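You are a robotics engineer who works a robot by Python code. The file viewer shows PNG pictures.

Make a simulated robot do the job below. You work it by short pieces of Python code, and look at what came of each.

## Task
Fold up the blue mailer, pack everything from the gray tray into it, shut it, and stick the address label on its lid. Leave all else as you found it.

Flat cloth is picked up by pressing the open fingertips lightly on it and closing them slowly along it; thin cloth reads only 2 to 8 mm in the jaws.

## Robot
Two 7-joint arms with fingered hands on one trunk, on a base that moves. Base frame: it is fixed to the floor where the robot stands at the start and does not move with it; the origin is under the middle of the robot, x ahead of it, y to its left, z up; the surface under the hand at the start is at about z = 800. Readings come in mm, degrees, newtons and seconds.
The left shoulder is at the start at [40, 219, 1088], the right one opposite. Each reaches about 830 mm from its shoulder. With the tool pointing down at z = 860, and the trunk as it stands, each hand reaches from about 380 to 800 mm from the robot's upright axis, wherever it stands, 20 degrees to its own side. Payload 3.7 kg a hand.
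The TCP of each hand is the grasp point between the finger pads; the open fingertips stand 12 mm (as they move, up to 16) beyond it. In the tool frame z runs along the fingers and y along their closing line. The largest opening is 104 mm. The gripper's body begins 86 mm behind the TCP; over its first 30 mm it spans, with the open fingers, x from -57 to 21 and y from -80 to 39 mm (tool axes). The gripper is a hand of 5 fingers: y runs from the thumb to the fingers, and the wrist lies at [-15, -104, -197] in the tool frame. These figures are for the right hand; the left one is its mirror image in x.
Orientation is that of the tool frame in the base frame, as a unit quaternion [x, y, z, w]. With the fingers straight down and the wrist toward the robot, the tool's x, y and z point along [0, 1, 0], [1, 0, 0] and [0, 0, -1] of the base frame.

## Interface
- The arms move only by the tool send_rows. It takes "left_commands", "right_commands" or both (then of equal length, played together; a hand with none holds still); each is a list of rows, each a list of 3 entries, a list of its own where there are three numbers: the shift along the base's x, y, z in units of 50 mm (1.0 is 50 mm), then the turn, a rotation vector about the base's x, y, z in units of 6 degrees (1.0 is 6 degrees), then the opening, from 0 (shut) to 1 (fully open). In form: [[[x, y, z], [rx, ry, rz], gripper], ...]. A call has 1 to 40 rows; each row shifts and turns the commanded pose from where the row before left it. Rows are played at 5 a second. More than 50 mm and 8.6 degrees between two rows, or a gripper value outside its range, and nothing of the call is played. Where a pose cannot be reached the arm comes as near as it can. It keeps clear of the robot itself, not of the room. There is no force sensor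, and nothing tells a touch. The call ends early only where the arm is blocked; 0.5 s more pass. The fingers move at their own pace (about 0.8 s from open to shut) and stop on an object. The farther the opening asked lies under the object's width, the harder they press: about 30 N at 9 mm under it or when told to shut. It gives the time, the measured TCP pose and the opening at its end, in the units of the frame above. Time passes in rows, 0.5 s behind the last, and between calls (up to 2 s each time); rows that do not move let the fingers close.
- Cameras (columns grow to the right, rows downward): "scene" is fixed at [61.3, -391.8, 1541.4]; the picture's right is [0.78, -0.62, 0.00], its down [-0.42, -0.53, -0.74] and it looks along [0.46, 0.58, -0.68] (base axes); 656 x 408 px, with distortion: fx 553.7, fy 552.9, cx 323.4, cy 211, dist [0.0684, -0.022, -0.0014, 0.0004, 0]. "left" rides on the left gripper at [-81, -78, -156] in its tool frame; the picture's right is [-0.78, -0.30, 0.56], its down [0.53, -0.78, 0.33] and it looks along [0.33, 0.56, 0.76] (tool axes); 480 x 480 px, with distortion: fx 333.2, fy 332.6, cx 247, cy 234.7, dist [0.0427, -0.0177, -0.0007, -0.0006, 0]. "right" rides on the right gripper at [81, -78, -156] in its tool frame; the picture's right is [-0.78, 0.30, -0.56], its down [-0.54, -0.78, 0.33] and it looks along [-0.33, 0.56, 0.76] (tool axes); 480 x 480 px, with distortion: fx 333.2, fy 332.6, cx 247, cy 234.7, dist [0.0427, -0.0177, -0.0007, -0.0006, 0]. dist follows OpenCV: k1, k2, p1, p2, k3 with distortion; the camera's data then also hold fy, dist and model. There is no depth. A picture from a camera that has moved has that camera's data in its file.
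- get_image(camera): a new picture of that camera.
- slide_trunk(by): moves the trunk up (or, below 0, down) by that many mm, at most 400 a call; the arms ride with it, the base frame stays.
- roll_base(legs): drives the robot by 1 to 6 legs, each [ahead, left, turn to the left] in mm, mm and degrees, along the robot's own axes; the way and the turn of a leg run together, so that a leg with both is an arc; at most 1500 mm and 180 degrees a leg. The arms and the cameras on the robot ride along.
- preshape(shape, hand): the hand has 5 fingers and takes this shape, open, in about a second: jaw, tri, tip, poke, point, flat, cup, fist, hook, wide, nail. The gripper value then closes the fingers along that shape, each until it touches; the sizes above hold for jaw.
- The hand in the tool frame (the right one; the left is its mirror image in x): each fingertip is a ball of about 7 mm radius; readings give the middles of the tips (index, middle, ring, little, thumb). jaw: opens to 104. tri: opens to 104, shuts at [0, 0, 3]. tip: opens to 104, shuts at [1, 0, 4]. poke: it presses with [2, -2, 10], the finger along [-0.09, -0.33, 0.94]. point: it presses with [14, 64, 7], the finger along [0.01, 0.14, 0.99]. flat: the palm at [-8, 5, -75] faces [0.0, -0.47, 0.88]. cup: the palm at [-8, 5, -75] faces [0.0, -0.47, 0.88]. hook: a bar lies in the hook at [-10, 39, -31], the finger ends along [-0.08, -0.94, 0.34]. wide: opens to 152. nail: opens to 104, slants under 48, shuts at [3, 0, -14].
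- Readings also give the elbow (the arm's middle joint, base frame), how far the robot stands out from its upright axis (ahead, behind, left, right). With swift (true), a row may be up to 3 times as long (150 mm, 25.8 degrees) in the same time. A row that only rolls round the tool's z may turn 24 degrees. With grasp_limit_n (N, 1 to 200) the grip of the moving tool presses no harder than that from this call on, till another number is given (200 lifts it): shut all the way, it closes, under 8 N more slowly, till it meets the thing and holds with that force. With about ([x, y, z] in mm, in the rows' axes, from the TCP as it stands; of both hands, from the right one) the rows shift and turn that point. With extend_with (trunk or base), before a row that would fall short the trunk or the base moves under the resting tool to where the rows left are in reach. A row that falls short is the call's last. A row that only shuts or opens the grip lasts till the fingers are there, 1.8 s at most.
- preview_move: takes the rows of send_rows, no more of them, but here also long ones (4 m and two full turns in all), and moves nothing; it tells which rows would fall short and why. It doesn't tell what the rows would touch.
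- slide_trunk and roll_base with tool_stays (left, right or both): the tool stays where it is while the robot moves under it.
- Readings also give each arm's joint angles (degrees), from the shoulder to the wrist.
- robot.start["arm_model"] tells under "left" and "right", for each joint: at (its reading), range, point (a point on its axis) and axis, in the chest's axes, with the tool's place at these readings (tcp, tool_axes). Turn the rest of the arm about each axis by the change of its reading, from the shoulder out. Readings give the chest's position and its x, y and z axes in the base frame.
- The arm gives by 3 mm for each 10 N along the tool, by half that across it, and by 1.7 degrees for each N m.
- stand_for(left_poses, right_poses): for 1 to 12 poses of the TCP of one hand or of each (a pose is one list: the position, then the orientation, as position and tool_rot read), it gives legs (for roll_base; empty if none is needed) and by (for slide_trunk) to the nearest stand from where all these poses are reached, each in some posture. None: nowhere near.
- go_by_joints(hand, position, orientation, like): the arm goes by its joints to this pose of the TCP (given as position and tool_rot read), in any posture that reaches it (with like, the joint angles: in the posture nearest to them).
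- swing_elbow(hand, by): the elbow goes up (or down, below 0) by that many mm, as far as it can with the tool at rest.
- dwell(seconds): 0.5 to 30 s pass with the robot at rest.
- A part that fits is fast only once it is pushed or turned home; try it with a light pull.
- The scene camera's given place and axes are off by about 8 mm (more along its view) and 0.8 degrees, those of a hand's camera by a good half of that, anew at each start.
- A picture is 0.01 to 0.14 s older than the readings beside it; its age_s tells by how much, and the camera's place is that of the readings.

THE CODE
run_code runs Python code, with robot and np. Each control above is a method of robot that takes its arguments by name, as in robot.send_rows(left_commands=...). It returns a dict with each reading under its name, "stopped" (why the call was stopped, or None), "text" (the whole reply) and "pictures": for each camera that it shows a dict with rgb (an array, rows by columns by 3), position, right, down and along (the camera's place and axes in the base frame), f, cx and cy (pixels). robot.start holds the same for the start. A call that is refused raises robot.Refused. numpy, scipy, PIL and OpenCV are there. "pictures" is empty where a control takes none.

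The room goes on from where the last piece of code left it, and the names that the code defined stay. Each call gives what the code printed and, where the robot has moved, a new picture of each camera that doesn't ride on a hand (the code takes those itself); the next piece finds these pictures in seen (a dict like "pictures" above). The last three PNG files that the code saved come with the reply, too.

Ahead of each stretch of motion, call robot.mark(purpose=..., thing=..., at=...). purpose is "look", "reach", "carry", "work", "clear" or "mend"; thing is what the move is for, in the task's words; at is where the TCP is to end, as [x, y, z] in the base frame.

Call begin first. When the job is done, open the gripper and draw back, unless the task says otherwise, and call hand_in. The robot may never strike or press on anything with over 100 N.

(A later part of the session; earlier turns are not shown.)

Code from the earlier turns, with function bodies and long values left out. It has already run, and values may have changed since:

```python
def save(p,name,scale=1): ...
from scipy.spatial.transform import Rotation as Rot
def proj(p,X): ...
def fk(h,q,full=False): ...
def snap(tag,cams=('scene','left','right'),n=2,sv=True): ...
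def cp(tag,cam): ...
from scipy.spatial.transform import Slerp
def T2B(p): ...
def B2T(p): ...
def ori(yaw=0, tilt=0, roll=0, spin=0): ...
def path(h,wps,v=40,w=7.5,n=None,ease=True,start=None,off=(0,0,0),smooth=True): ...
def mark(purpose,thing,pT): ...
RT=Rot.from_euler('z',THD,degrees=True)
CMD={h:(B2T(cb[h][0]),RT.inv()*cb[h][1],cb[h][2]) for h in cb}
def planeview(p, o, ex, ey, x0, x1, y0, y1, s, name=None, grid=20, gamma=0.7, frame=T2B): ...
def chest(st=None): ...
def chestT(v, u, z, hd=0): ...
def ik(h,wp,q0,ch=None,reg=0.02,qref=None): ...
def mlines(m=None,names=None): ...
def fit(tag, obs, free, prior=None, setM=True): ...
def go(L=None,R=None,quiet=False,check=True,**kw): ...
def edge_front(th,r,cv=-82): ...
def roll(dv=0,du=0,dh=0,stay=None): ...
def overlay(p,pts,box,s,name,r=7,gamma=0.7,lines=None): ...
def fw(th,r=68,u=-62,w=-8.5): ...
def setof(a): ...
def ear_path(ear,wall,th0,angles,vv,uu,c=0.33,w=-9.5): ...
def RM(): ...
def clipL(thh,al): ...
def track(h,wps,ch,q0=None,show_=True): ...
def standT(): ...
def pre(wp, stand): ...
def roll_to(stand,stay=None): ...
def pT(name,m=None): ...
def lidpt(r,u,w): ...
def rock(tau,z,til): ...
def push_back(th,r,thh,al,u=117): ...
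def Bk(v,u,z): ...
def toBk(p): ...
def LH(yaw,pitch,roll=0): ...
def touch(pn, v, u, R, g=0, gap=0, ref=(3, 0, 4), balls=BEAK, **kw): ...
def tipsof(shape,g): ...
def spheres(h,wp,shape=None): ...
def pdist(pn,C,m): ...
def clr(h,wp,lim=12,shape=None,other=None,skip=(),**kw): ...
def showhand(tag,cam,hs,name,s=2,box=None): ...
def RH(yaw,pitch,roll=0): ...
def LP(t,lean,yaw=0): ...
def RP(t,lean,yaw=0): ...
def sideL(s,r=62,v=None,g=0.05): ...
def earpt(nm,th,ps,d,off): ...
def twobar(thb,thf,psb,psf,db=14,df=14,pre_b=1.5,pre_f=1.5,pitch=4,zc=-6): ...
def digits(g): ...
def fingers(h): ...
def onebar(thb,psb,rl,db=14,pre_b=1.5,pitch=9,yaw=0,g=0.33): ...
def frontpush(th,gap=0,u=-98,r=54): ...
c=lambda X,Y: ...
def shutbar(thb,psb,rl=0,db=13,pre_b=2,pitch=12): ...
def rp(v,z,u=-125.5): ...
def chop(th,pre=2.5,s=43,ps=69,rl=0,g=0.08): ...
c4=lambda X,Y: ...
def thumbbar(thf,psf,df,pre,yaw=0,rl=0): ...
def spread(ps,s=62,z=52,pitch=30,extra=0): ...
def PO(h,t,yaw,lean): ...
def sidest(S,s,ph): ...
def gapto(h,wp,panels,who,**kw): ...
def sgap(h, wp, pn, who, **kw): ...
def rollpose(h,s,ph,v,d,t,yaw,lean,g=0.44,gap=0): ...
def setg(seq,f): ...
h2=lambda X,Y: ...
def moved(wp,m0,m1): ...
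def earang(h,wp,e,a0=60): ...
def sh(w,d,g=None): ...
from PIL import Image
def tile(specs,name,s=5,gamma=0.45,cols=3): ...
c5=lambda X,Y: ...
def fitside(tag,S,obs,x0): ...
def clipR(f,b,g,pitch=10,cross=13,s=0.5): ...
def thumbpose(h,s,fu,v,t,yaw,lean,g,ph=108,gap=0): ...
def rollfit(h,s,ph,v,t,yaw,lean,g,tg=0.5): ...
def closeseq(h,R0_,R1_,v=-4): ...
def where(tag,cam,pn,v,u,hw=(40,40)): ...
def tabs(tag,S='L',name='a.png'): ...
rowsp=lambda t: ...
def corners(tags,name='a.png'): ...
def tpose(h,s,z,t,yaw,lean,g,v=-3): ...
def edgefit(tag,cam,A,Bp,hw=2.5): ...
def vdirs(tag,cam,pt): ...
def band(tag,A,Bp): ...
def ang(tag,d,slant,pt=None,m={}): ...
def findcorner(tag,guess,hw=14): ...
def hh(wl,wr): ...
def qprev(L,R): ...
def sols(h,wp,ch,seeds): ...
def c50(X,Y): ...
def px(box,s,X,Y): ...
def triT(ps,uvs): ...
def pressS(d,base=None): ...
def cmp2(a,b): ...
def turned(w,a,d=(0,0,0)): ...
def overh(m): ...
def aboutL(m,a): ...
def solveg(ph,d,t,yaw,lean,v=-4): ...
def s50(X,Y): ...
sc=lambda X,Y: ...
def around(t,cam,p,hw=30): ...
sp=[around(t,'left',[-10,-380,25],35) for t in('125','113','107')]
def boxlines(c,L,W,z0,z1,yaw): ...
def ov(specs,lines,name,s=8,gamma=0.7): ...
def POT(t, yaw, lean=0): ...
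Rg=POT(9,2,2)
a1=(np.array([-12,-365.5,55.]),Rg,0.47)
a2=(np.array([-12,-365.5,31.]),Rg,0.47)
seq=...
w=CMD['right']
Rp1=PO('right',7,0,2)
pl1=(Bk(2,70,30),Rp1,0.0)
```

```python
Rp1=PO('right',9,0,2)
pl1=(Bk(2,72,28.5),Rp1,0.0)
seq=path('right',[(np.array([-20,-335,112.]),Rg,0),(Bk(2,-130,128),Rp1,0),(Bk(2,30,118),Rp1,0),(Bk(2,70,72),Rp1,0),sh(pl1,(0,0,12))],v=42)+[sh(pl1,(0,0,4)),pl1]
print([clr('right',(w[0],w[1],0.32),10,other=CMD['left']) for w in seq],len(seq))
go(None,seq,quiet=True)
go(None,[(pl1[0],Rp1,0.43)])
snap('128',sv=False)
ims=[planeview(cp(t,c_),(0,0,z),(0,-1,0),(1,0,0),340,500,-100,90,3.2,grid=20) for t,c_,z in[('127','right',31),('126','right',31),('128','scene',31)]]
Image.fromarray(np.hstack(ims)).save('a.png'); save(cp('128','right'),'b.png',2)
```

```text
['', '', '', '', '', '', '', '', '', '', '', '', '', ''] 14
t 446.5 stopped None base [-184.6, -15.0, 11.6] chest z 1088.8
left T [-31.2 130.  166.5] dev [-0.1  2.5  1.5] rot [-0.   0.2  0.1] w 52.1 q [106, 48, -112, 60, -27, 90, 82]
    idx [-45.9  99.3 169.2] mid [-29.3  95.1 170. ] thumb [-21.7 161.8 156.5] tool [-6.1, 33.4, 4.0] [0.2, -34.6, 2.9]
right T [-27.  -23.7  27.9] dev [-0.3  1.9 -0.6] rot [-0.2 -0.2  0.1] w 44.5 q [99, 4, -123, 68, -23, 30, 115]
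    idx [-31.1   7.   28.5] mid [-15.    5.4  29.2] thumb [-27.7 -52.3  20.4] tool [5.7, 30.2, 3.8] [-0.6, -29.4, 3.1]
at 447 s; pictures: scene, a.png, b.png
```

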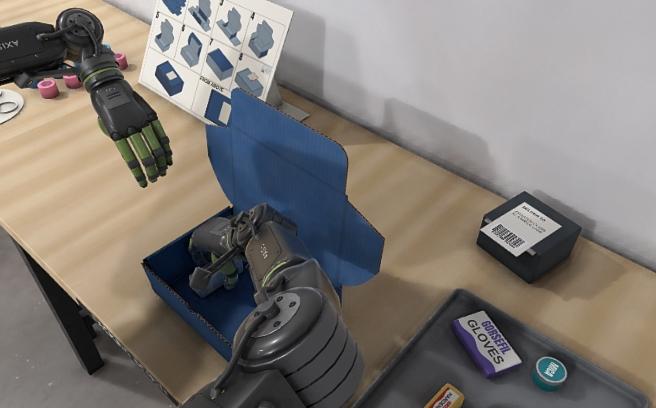

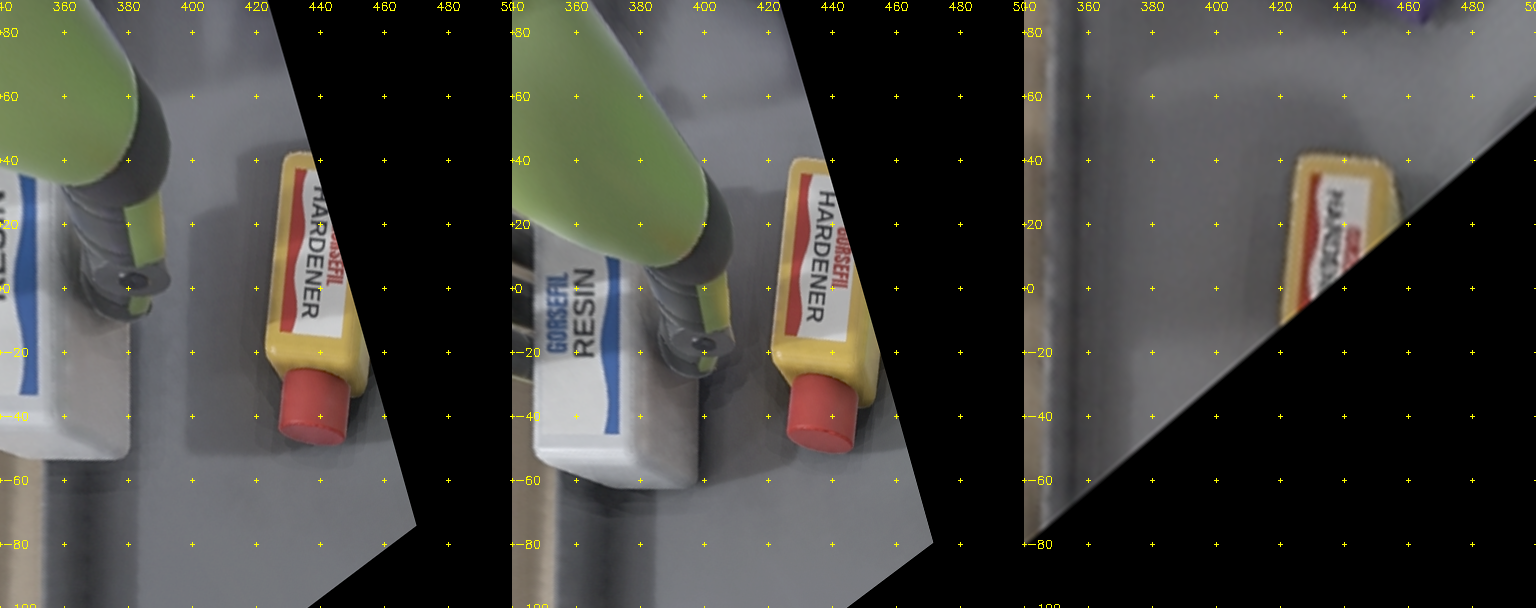

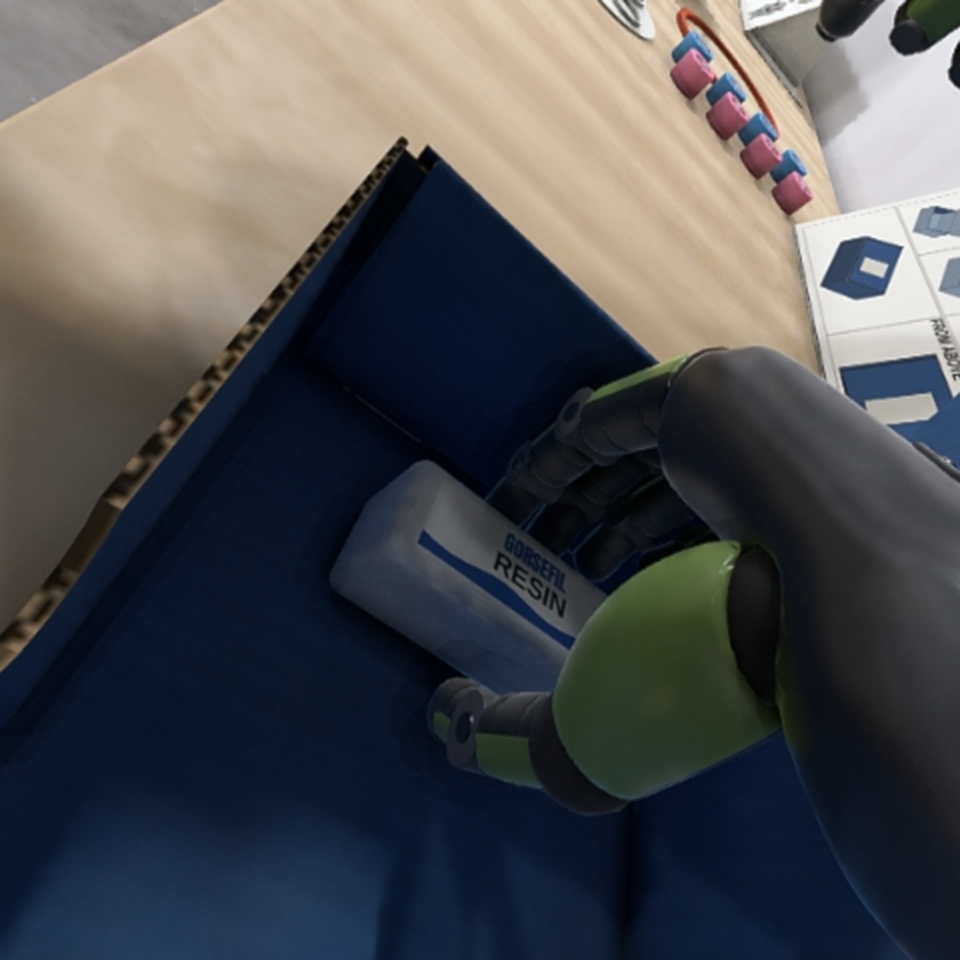

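```python
Rg=POT(4,-5,2); pg=np.array([3,-439,20.])
mark('reach','hardener bottle',pg)
seq=path('right',[(Bk(2,68,75),Rp1,0.43),(Bk(2,10,112),Rp1,0.45),(Bk(10,-170,116),Rg,0.47),(pg+[0,18,75],Rg,0.47),(pg+[0,0,25],Rg,0.47),(pg,Rg,0.47)],v=46)
print([clr('right',w,8,other=CMD['left']) for w in seq],len(seq))
go(None,seq+[(pg,Rg,0.0)],grasp_limit_n=18)
snap('129',sv=False)
save(cp('129','right'),'b.png',2)
```

```text
['', '', '', '', '', '', '', '', '', '', '', '', 'TRAY:idx6 -7', 'TRAY:th5 -10'] 14
t 451.3 stopped None base [-184.6, -15.0, 11.6] chest z 1090.0
left T [-30.8 130.  166.2] dev [0.3 2.5 1.2] rot [0.1 0.2 0.2] w 52.1 q [106, 48, -112, 60, -27, 90, 82]
    idx [-45.5  99.2 168.8] mid [-28.8  95.1 169.7] thumb [-21.4 161.9 156.2] tool [-6.1, 33.4, 4.0] [0.2, -34.6, 2.9]
right T [   3.3 -438.7   18.1] dev [ 0.3  0.3 -1.9] rot [-0.3 -0.2  0.5] w 22.0 q [97, 46, -122, 59, -27, 64, 84]
    idx [-1.00e-01 -4.20e+02  1.56e+01] mid [  15.5 -422.9   17. ] thumb [ 1.000e-01 -4.604e+02  1.400e+01] tool [4.9, 18.2, 3.5] [1.6, -22.1, 2.6]
at 451 s; pictures: scene, b.png
```

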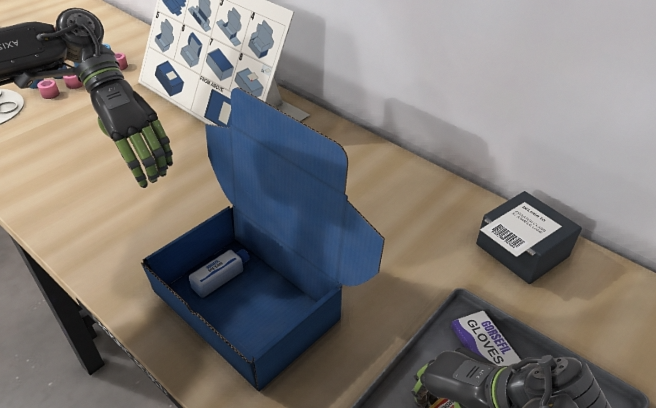

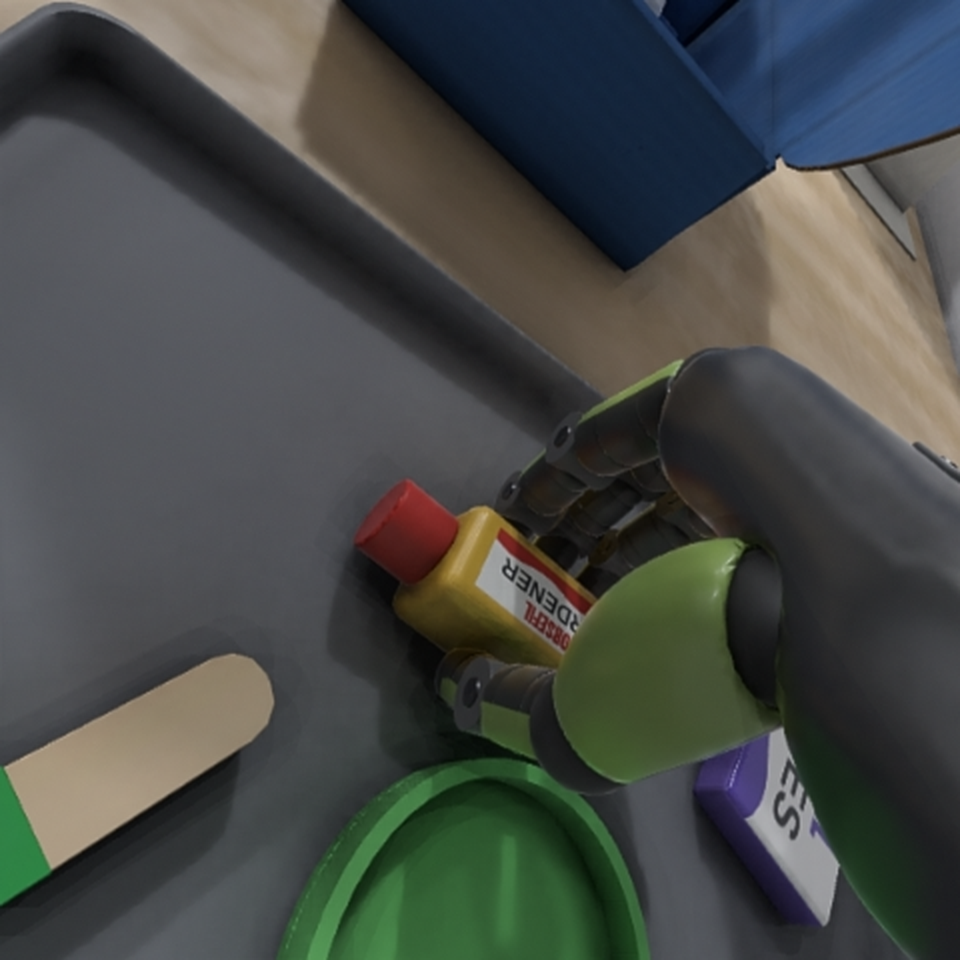

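```python
ims=[planeview(cp(t,c_),(0,0,z),(0,-1,0),(1,0,0),440,620,-150,90,2.8,grid=20) for t,c_,z in[('129','right',18),('1','right',18),('129','left',18)]]
Image.fromarray(np.hstack(ims)).save('a.png')
Image.fromarray(planeview(cp('129','scene'),Bk(0,0,34),RM().apply([0,-1,0]),RM().apply([1,0,0]),-140,140,-100,100,3.5,grid=20,gamma=0.5)).save('b.png')
```

```text
at 451 s; pictures: a.png, b.png
```

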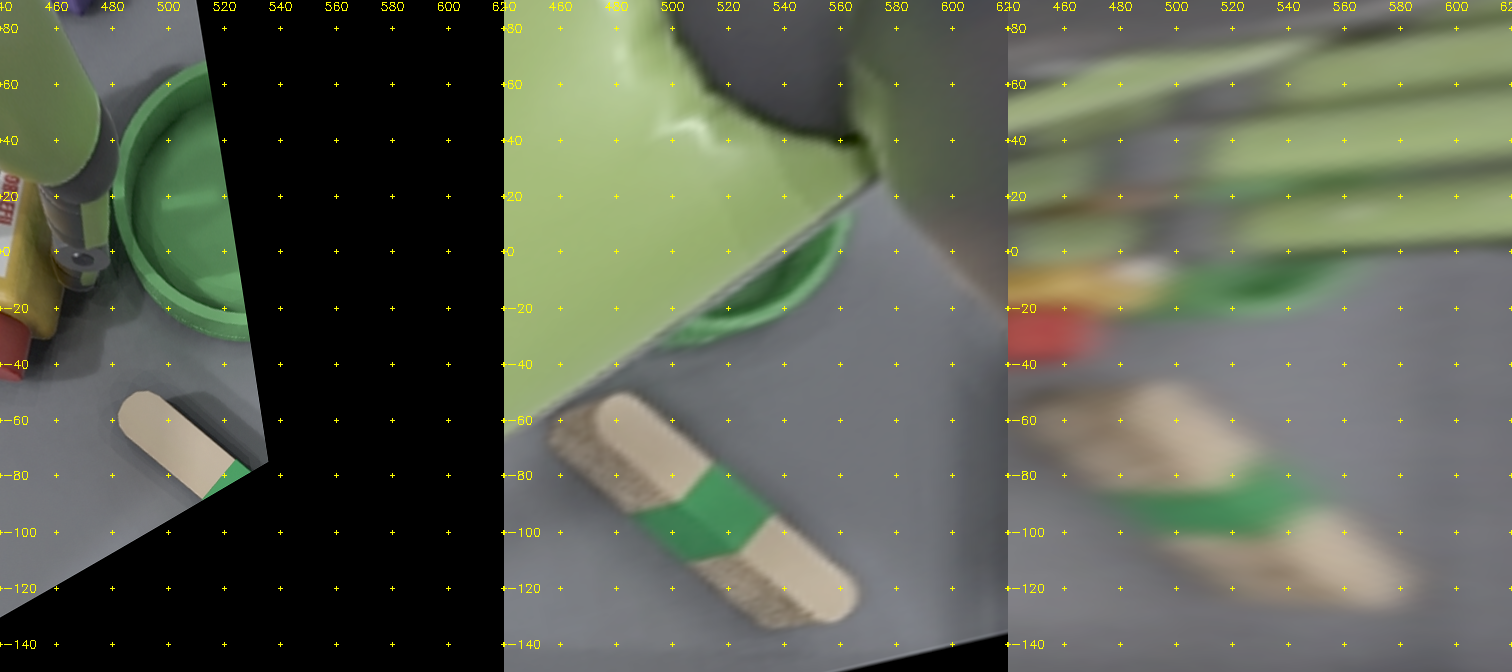

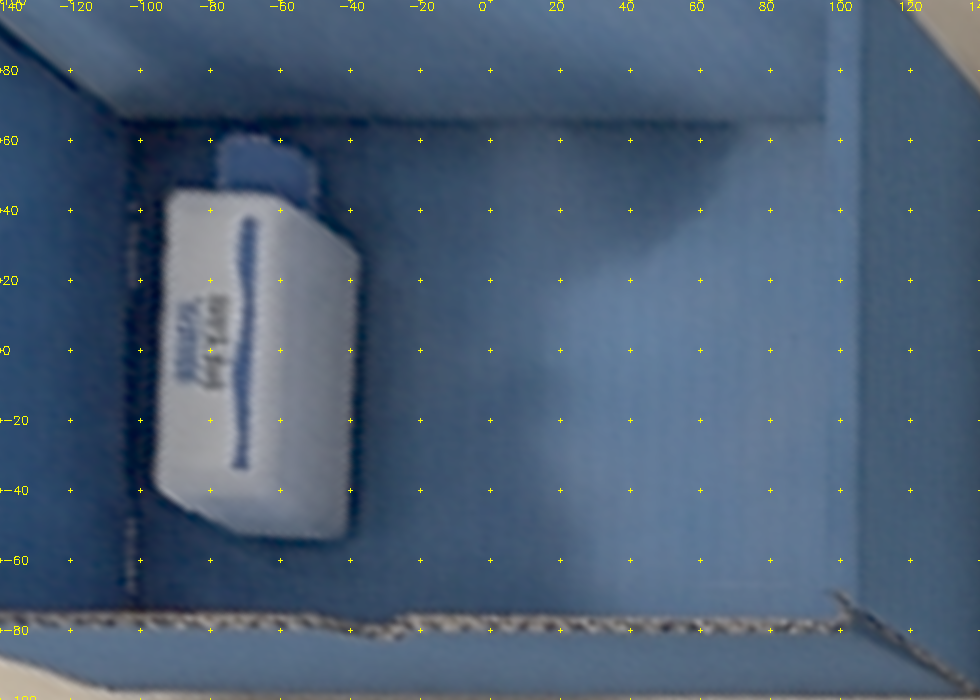

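```python
w=CMD['right']; Rp=PO('right',4,0,2); pl=(Bk(8,26,19.5),Rp,0.0)
mark('carry','hardener bottle',pl[0])
seq=path('right',[sh(w,(0,4,45)),(np.array([-5,-385,105.]),w[1],0),(Bk(8,-130,122),Rp,0),(Bk(8,-10,112),Rp,0),(Bk(8,24,66),Rp,0),sh(pl,(0,0,12))],v=45)+[sh(pl,(0,0,4)),pl]
print([clr('right',(w[0],w[1],0.25),10,other=CMD['left']) for w in seq],len(seq))
go(None,seq+[(pl[0],Rp,0.34)])
snap('130',sv=False)
ims=[planeview(cp(t,c_),(0,0,z),(0,-1,0),(1,0,0),360,580,60,220,3.2,grid=20) for t,c_,z in[('130','scene',21),('129','right',21)]]
Image.fromarray(np.hstack(ims)).save('a.png'); save(cp('130','right'),'b.png',2)
```

```text
['TRAY:th6 -7', '', '', '', '', '', '', '', '', '', '', '', '', '', 'base:th6 6, BENCH:th6 8'] 15
t 455.6 stopped None base [-184.6, -15.0, 11.6] chest z 1088.7
left T [-32.9 129.5 167.7] dev [-1.8  2.1  2.7] rot [0.2 0.2 0.3] w 52.1 q [106, 47, -112, 59, -27, 90, 82]
    idx [-47.6  98.8 170.2] mid [-30.9  94.7 171.1] thumb [-23.5 161.4 157.8] tool [-6.1, 33.4, 4.0] [0.2, -34.6, 2.9]
right T [-20.6 -72.8  30.5] dev [ 2.7 -0.9 11. ] rot [ 1.9 -1.3  0.1] w 37.9 q [100, 10, -123, 71, -28, 32, 117]
    idx [-25.  -47.4  28.6] mid [ -7.2 -47.   30.6] thumb [-21.6 -98.   24.8] tool [5.9, 24.8, 4.2] [0.0, -25.7, 3.1]
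at 456 s; pictures: scene, a.png, b.png
```

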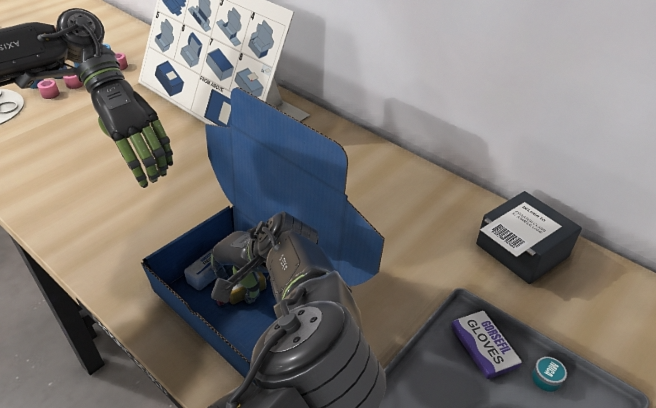

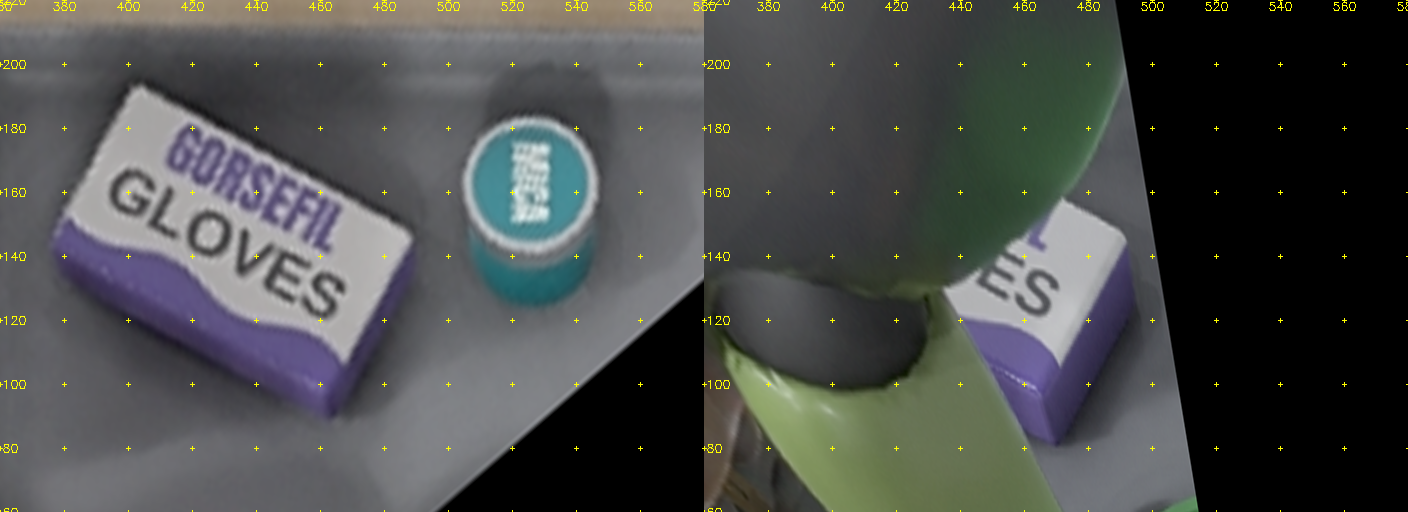

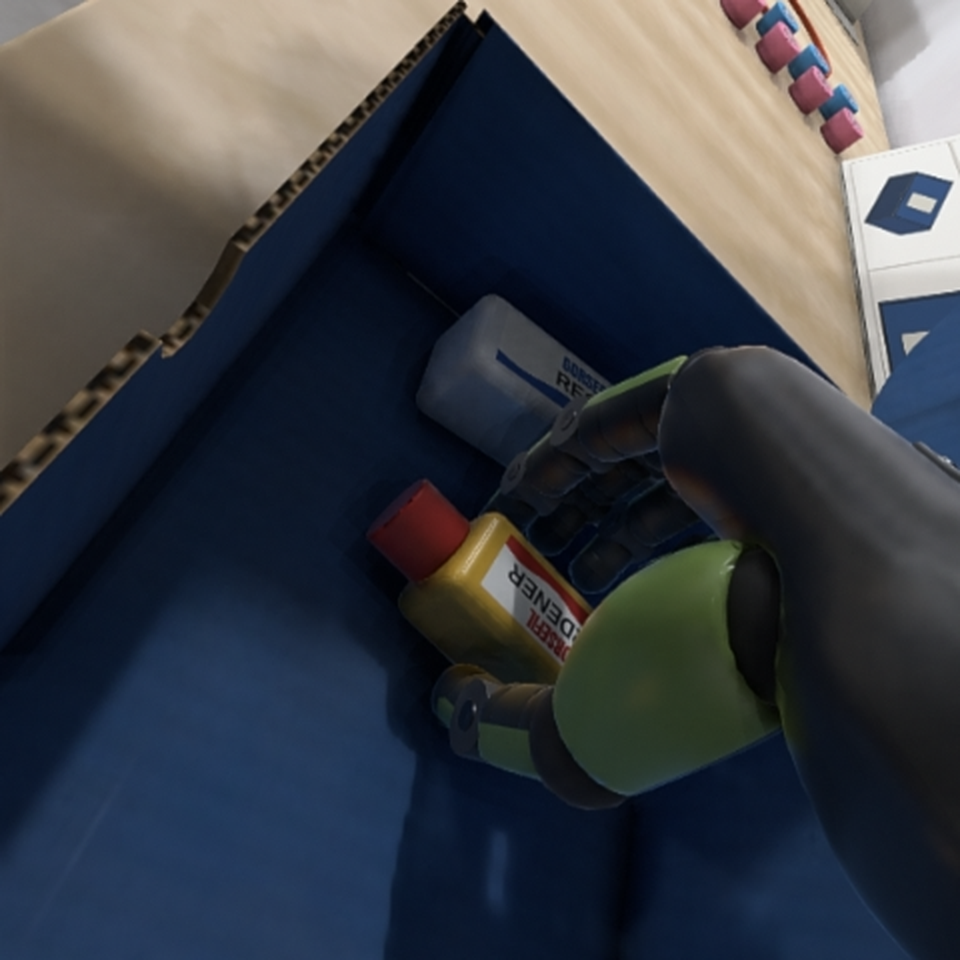

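```python
w=CMD['right']
Rg=ori(-29,4); pg=np.array([146,-433,17.5])
print(np.round([pg+Rg.apply(t) for t in tipsof('jaw',0.74)],1))
Sl=Slerp([0,1],Rot.concatenate([w[1],Rg]))
seq=path('right',[sh(w,(0,-3,30)),(Bk(-8,5,108),w[1],0.4),(Bk(-25,-150,125),Sl(0.35),0.55),(np.array([50,-390,115.]),Sl(0.8),0.74),(pg+[-10,5,75],Rg,0.74)],v=45,w=8.2)
print([clr('right',w,12,other=CMD['left']) for w in seq],len(seq),qprev(None,seq+path('right',[(pg,Rg,0.74)],start=seq[-1])))
mark('reach','gloves pack',pg)
go(None,seq)
snap('131',sv=True)
```

```text
[[ 188.8 -449.9   17.4]
 [ 180.6 -464.8   16.7]
 [ 173.1 -479.7   20.7]
 [ 163.3 -491.5   37.8]
 [ 105.6 -410.6   12. ]]
['', '', '', '', '', '', '', '', '', '', '', '', '', '', '', '', '', ''] 18 right hand would fall short: row 8, 9, 10, 11, 12, 13, 14, 15, 16, 17, 18 (row 8: joint 3, 7 at its end (1 is at the shoulder); short by 24.0 mm and 7
NOT RUN: right hand would fall short: row 8, 9, 10, 11, 12, 13, 14, 15, 16, 17, 18 (row 8: joint 3, 7 at its end (1 is at the shoulder); short by 24.0 mm and 7.0 degrees; another posture of the arm reaches the last pose; with extend_with the robot looks for a place from which the rows are in reach)
right fingertips at the last pose, as now bent (base frame): [[571.0, -153.0, 889.0], [573.0, -172.0, 887.0], [561.0, -184.0, 893.0], [558.0, -199.0, 905.0], [519.0, -143.0, 886.0]]
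at 456 s; pictures: scene, scene.png, left.png, right.png
```

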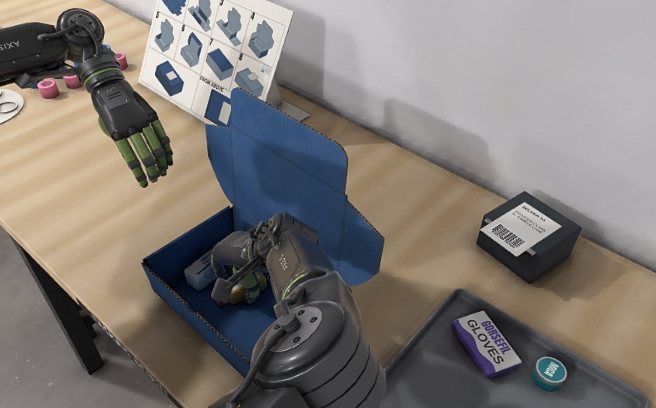

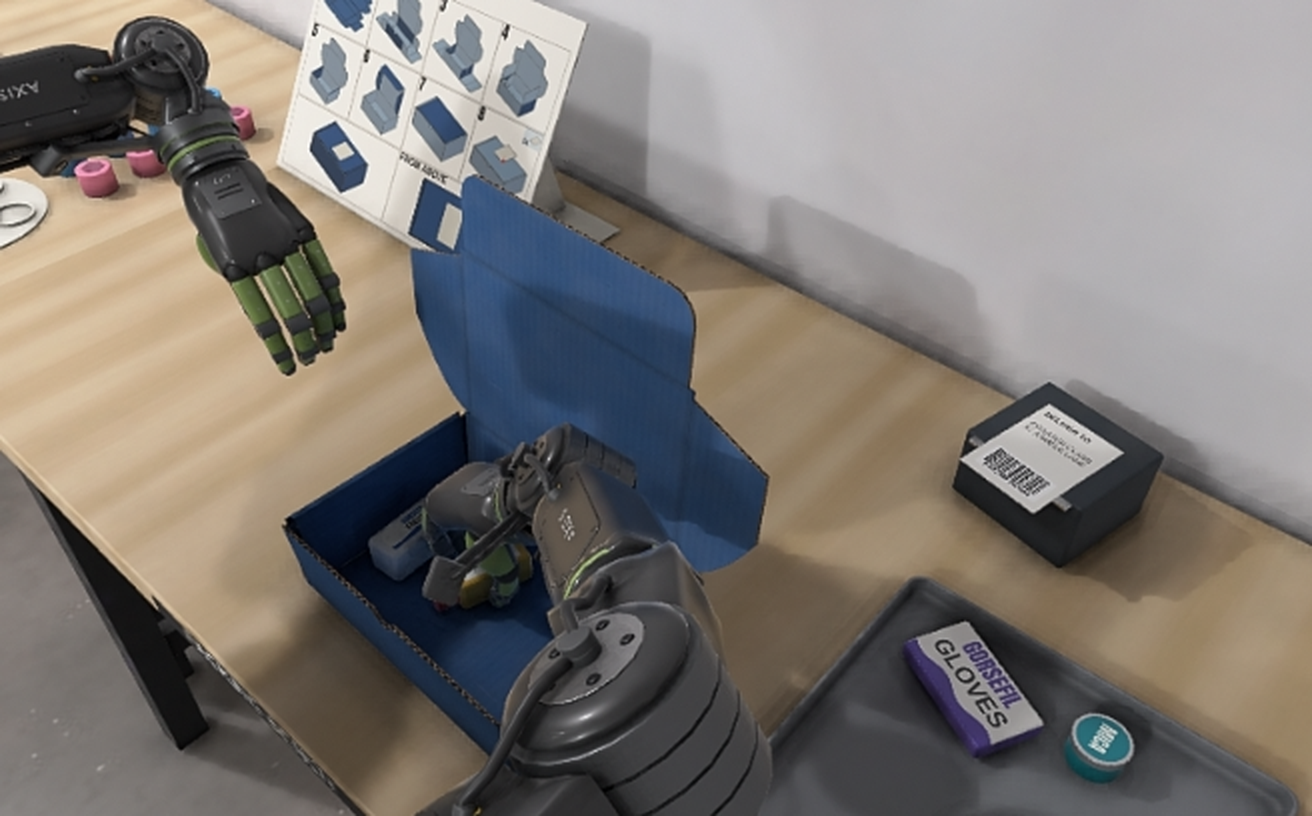

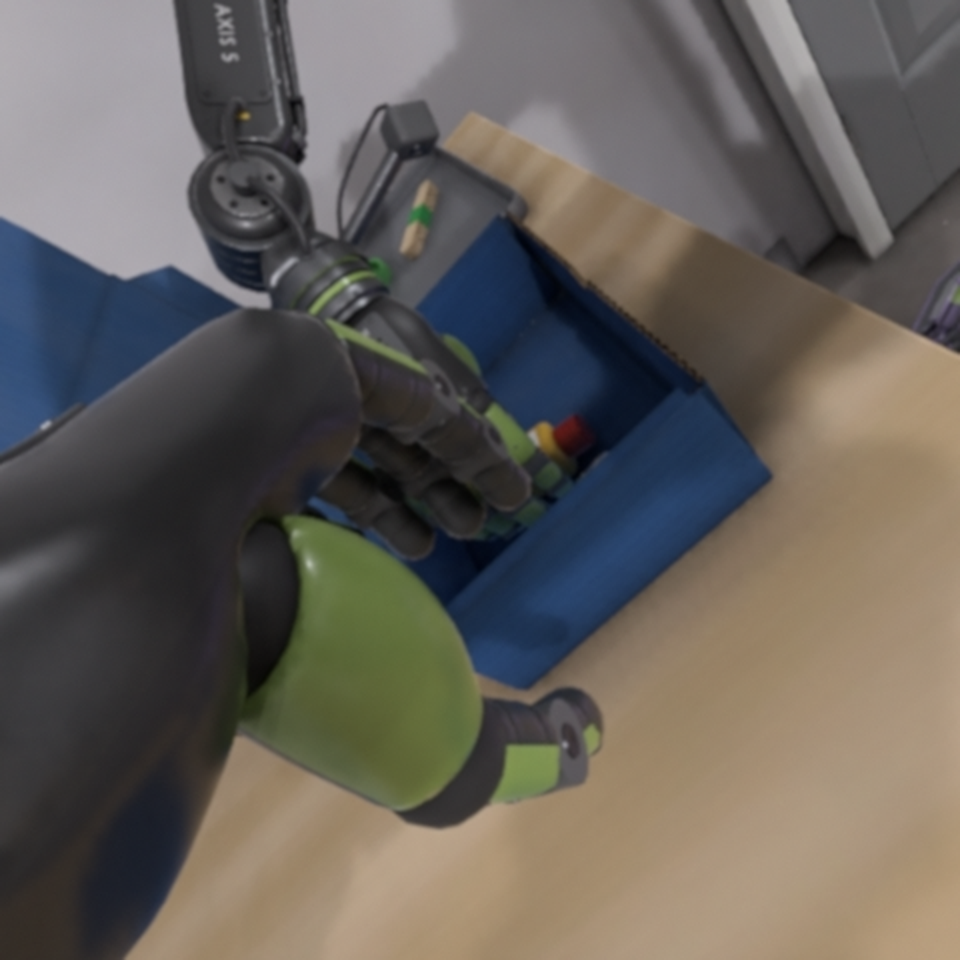

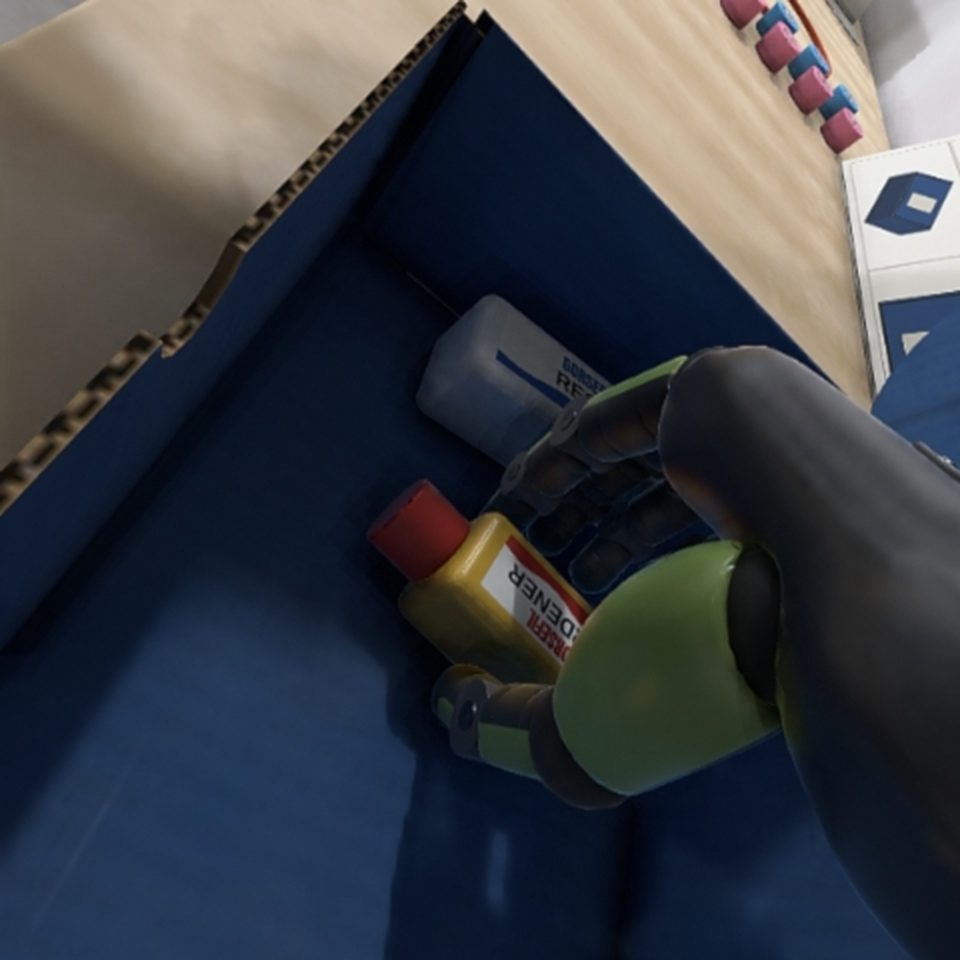

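```python
ch=chestT(*standT()[:2],1089,standT()[2])
seeds=[[100,10,-123,71,-28,32,117],[60,30,-60,80,100,-60,0],[60,30,-60,80,140,-60,30],[90,40,-110,70,150,-50,20],[90,40,-110,70,-30,50,170],[30,30,-20,70,100,-70,30],[100,50,-130,70,-100,-60,-90],[60,40,-60,70,-80,60,-140]]
for n,wp in [('gloves',(pg,Rg,0.7)),('gloves box',(Bk(30,-55,18),ori(-3,4),0.6)),('mica45',(np.array([160,-526,18.]),ori(45,4),0.6)),('mica90',(np.array([160,-526,18.]),ori(80,4),0.6)),('sticks',(np.array([-92,-532,18.]),ori(-41,4),0.4)),('sticks139',(np.array([-92,-532,18.]),ori(139,4),0.4)),('flap0',(Bk(92,-165,205),ori(-3,5),0.3)),('flap60',(Bk(50,-145,205),ori(-63,5),0.3))]:
    print(n)
    for s in sols('right',wp,ch,seeds): print('    ',s)
```

```text
gloves
     ([93, 27, -115, 57, 64, -53, 76], 32, [-224, -494, 295])
     ([73, 29, -72, 57, 37, -68, 62], 47, [-236, -499, 213])
     ([82, 30, -93, 57, 50, -62, 69], 53, [-231, -503, 252])
     ([103, 20, -143, 57, 83, -41, 80], 4, [-215, -461, 342])
     ([65, 24, -51, 57, 23, -72, 53], 43, [-241, -481, 175])
     ([104, 18, -147, 57, -94, 39, -99], 0, [-214, -453, 348])
     ([77, 29, -81, 57, -138, 65, -115], 26, [-234, -502, 229])
gloves box
     ([116, 0, -140, 95, 63, -46, 115], 7, [-220, -349, 413])
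     ([63, 15, -71, 94, 25, -89, 70], 26, [-233, -430, 155])
     ([76, 18, -87, 94, 36, -82, 82], 33, [-214, -442, 215])
     ([96, 14, -113, 94, 50, -68, 98], 34, [-202, -424, 315])
     ([118, -4, -145, 95, 65, -41, 119], 2, [-227, -329, 426])
     ([54, 11, -59, 94, 16, -93, 60], 22, [-253, -409, 113])
     ([120, -6, -147, 94, -114, 39, -60], 0, [-231, -321, 431])
     ([71, 17, -81, 94, -148, 85, -102], 16, [-220, -440, 193])
mica45
mica90
sticks
     ([122, 62, -147, 118, 44, -66, 111], 0, [-374, -639, 358])
     ([45, 69, -54, 118, 33, -87, 85], 26, [-417, -653, 209])
     ([54, 71, -64, 118, 35, -85, 88], 26, [-413, -656, 226])
     ([92, 72, -109, 118, 40, -77, 99], 26, [-398, -658, 287])
     ([122, 62, -147, 118, 44, -66, 111], 0, [-374, -639, 358])
     ([23, 56, -22, 118, 23, -96, 69], 19, [-427, -621, 127])
     ([122, 62, -147, 118, -136, 66, -69], 0, [-374, -639, 358])
     ([53, 71, -63, 118, -145, 85, -92], 19, [-414, -656, 224])
sticks139
     ([96, 42, -129, 46, -37, 102, 36], 13, [-269, -565, 303])
     ([76, 46, -79, 46, 110, -115, -134], 0, [-284, -576, 238])
     ([76, 46, -79, 46, 110, -115, -134], 0, [-284, -576, 238])
     ([88, 45, -107, 46, 128, -107, -139], 8, [-278, -575, 275])
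     ([89, 45, -110, 46, -50, 107, 41], 8, [-277, -574, 279])
     ([76, 46, -79, 46, 110, -115, -134], 0, [-284, -576, 238])
flap0
     ([87, 29, -66, 90, 50, -90, 55], 25, [-226, -499, 282])
     ([97, 31, -81, 90, 59, -82, 61], 33, [-235, -511, 326])
     ([125, 26, -122, 90, 82, -56, 70], 25, [-267, -487, 448])
     ([76, 23, -49, 90, 39, -98, 47], 17, [-220, -472, 232])
     ([138, 13, -147, 90, -80, 37, -110], 0, [-294, -426, 511])
     ([92, 30, -74, 90, -125, 86, -122], 29, [-230, -507, 304])
flap60
     ([114, 8, -109, 73, 82, -106, 120], 9, [-222, -387, 415])
     ([106, 9, -95, 73, 69, -115, 117], 0, [-208, -396, 376])
     ([111, 9, -103, 73, 76, -110, 119], 5, [-215, -392, 398])
     ([135, -9, -147, 73, 119, -78, 115], 0, [-280, -305, 499])
     ([112, 8, -105, 73, 79, -108, 119], 7, [-218, -390, 406])
     ([106, 9, -95, 73, 69, -115, 117], 0, [-208, -396, 376])
     ([135, -8, -146, 73, -62, 79, -65], 1, [-279, -308, 498])
     ([106, 9, -95, 73, -111, 115, -63], 0, [-209, -396, 376])
at 456 s; pictures: none, as the robot has not moved
```

```python
def fkT(h,q,ch_=None):
    cpz,cR=ch_ or chest(); a,b=fk(h,q)[:2]
    return B2T(cpz+cR@a),RT.inv()*Rot.from_matrix(cR@b)
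def jblend(h,wa,wb,qa,qb,n,via=None,ch_=None):
    # orientation from the joint blend, position along a spline through via
    qa=ik(h,wa,np.array(qa,float),ch_,0.03)[0]; qb=ik(h,wb,np.array(qb,float),ch_,0.03)[0]
    W=[]
    for f in np.linspace(0,1,n+1)[1:]:
        p,R=fkT(h,qa+(qb-qa)*f,ch_); W.append((p,R,wa[2]+(wb[2]-wa[2])*f))
    W[-1]=wb
    return W,qa,qb
w=CMD['right']; wa=(Bk(-5,0,112),w[1],0.4); wb=(pg+[-10,5,80],Rg,0.74)
W,qa,qb=jblend('right',wa,wb,[100,10,-120,75,-25,35,112],[92,28,-110,60,55,-55,75],6)
print(np.round(qa),np.round(qb))
for x in W: print(np.round(x[0]),np.round(x[1].as_matrix()[:,2],2),np.round(x[1].as_matrix()[:,1],2),clr('right',x,25,other=CMD['left']))
seq=path('right',[sh(w,(0,-3,30)),wa]+W,v=45,w=8.2); print(len(seq),qprev(None,seq))
```

```text
[ 113.   13. -125.   78.  -25.   38.  122.] [  98.   32. -107.   64.   63.  -64.   71.]
[ 31. -72. 161.] [ 0.2   0.34 -0.92] [0.27 0.88 0.39] lid:lit3 -9, tuck:lit1 -4
[ 109. -100.  203.] [ 0.4   0.43 -0.81] [0.49 0.65 0.59] lid:th2 -18, tuck:body -22, flR:body 25
[ 175. -173.  218.] [ 0.55  0.34 -0.76] [0.68 0.35 0.65] lid:body 24, tuck:body -8
[ 206. -270.  198.] [ 0.56  0.15 -0.81] [0.82 0.03 0.57] tuck:cam 14
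[ 192. -362.  151.] [ 0.38  0.   -0.92] [ 0.89 -0.26  0.37] tuck:cam 14
[ 136. -428.   98.] [ 0.06 -0.03 -1.  ] [ 0.87 -0.48  0.07] 
21 ok
at 456 s; pictures: scene
```

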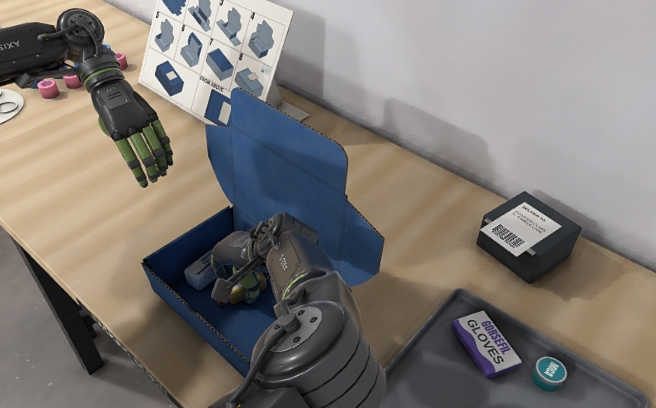

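```python
P_=[(-50,-150,124),(-62,-230,130),(-40,-315,132),(15,-385,128),(85,-420,115)]
best=[]
for k in(1.0,0.8,0.6):
    Sl=Slerp([0,1],Rot.concatenate([wa[1],Rg]))
    W2=[]
    for i,(p,x) in enumerate(zip(P_,W)):
        Rs=Slerp([0,1],Rot.concatenate([Sl((i+1)/6),x[1]]))(k); W2.append((np.array(p,float),Rs,x[2]))
    seq=path('right',[sh(w,(0,-3,30)),wa]+W2+[wb],v=46,w=8.3)
    res_=qprev(None,seq+path('right',[(pg,Rg,0.74)],start=seq[-1])); print(k,len(seq),res_[:90],[c_ for c_ in [clr('right',x,20,other=CMD['left']) for x in seq[3:]] if c_])
    if res_=='ok': best=seq
```

```text
1.0 21 ok []
0.8 20 ok []
0.6 19 ok []
at 456 s; pictures: scene
```

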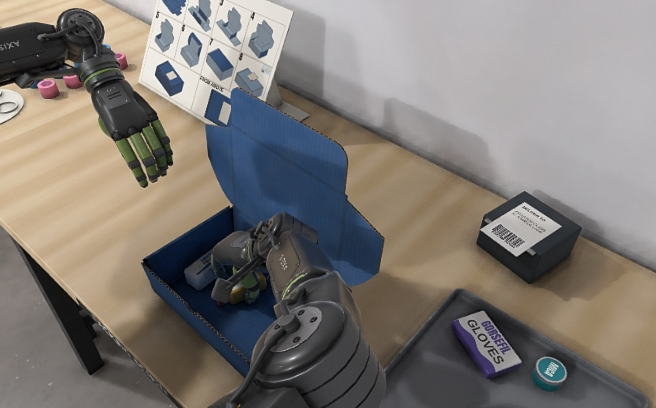

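```python
mark('reach','gloves pack',pg)
go(None,best)
snap('132',sv=True)
```

```text
t 460.1 stopped None base [-184.6, -15.0, 11.6] chest z 1089.2
left T [-31.3 129.5 165.3] dev [-0.2  2.   0.3] rot [0.1 0.1 0.4] w 52.1 q [106, 48, -112, 60, -27, 90, 82]
    idx [-45.9  98.7 167.9] mid [-29.2  94.6 168.8] thumb [-21.9 161.4 155.3] tool [-6.1, 33.4, 4.0] [0.2, -34.6, 2.9]
right T [ 135.2 -427.7   95.7] dev [-0.8  0.3 -1.8] rot [-0.3  0.4  0.5] w 75.3 q [106, 30, -122, 66, 72, -58, 75]
    idx [ 178.3 -444.    94.8] mid [ 169.9 -458.6   94.8] thumb [  94.7 -406.1   90.1] tool [6.2, 45.5, 3.9] [-0.3, -46.2, 2.5]
at 460 s; pictures: scene, scene.png, left.png, right.png
```

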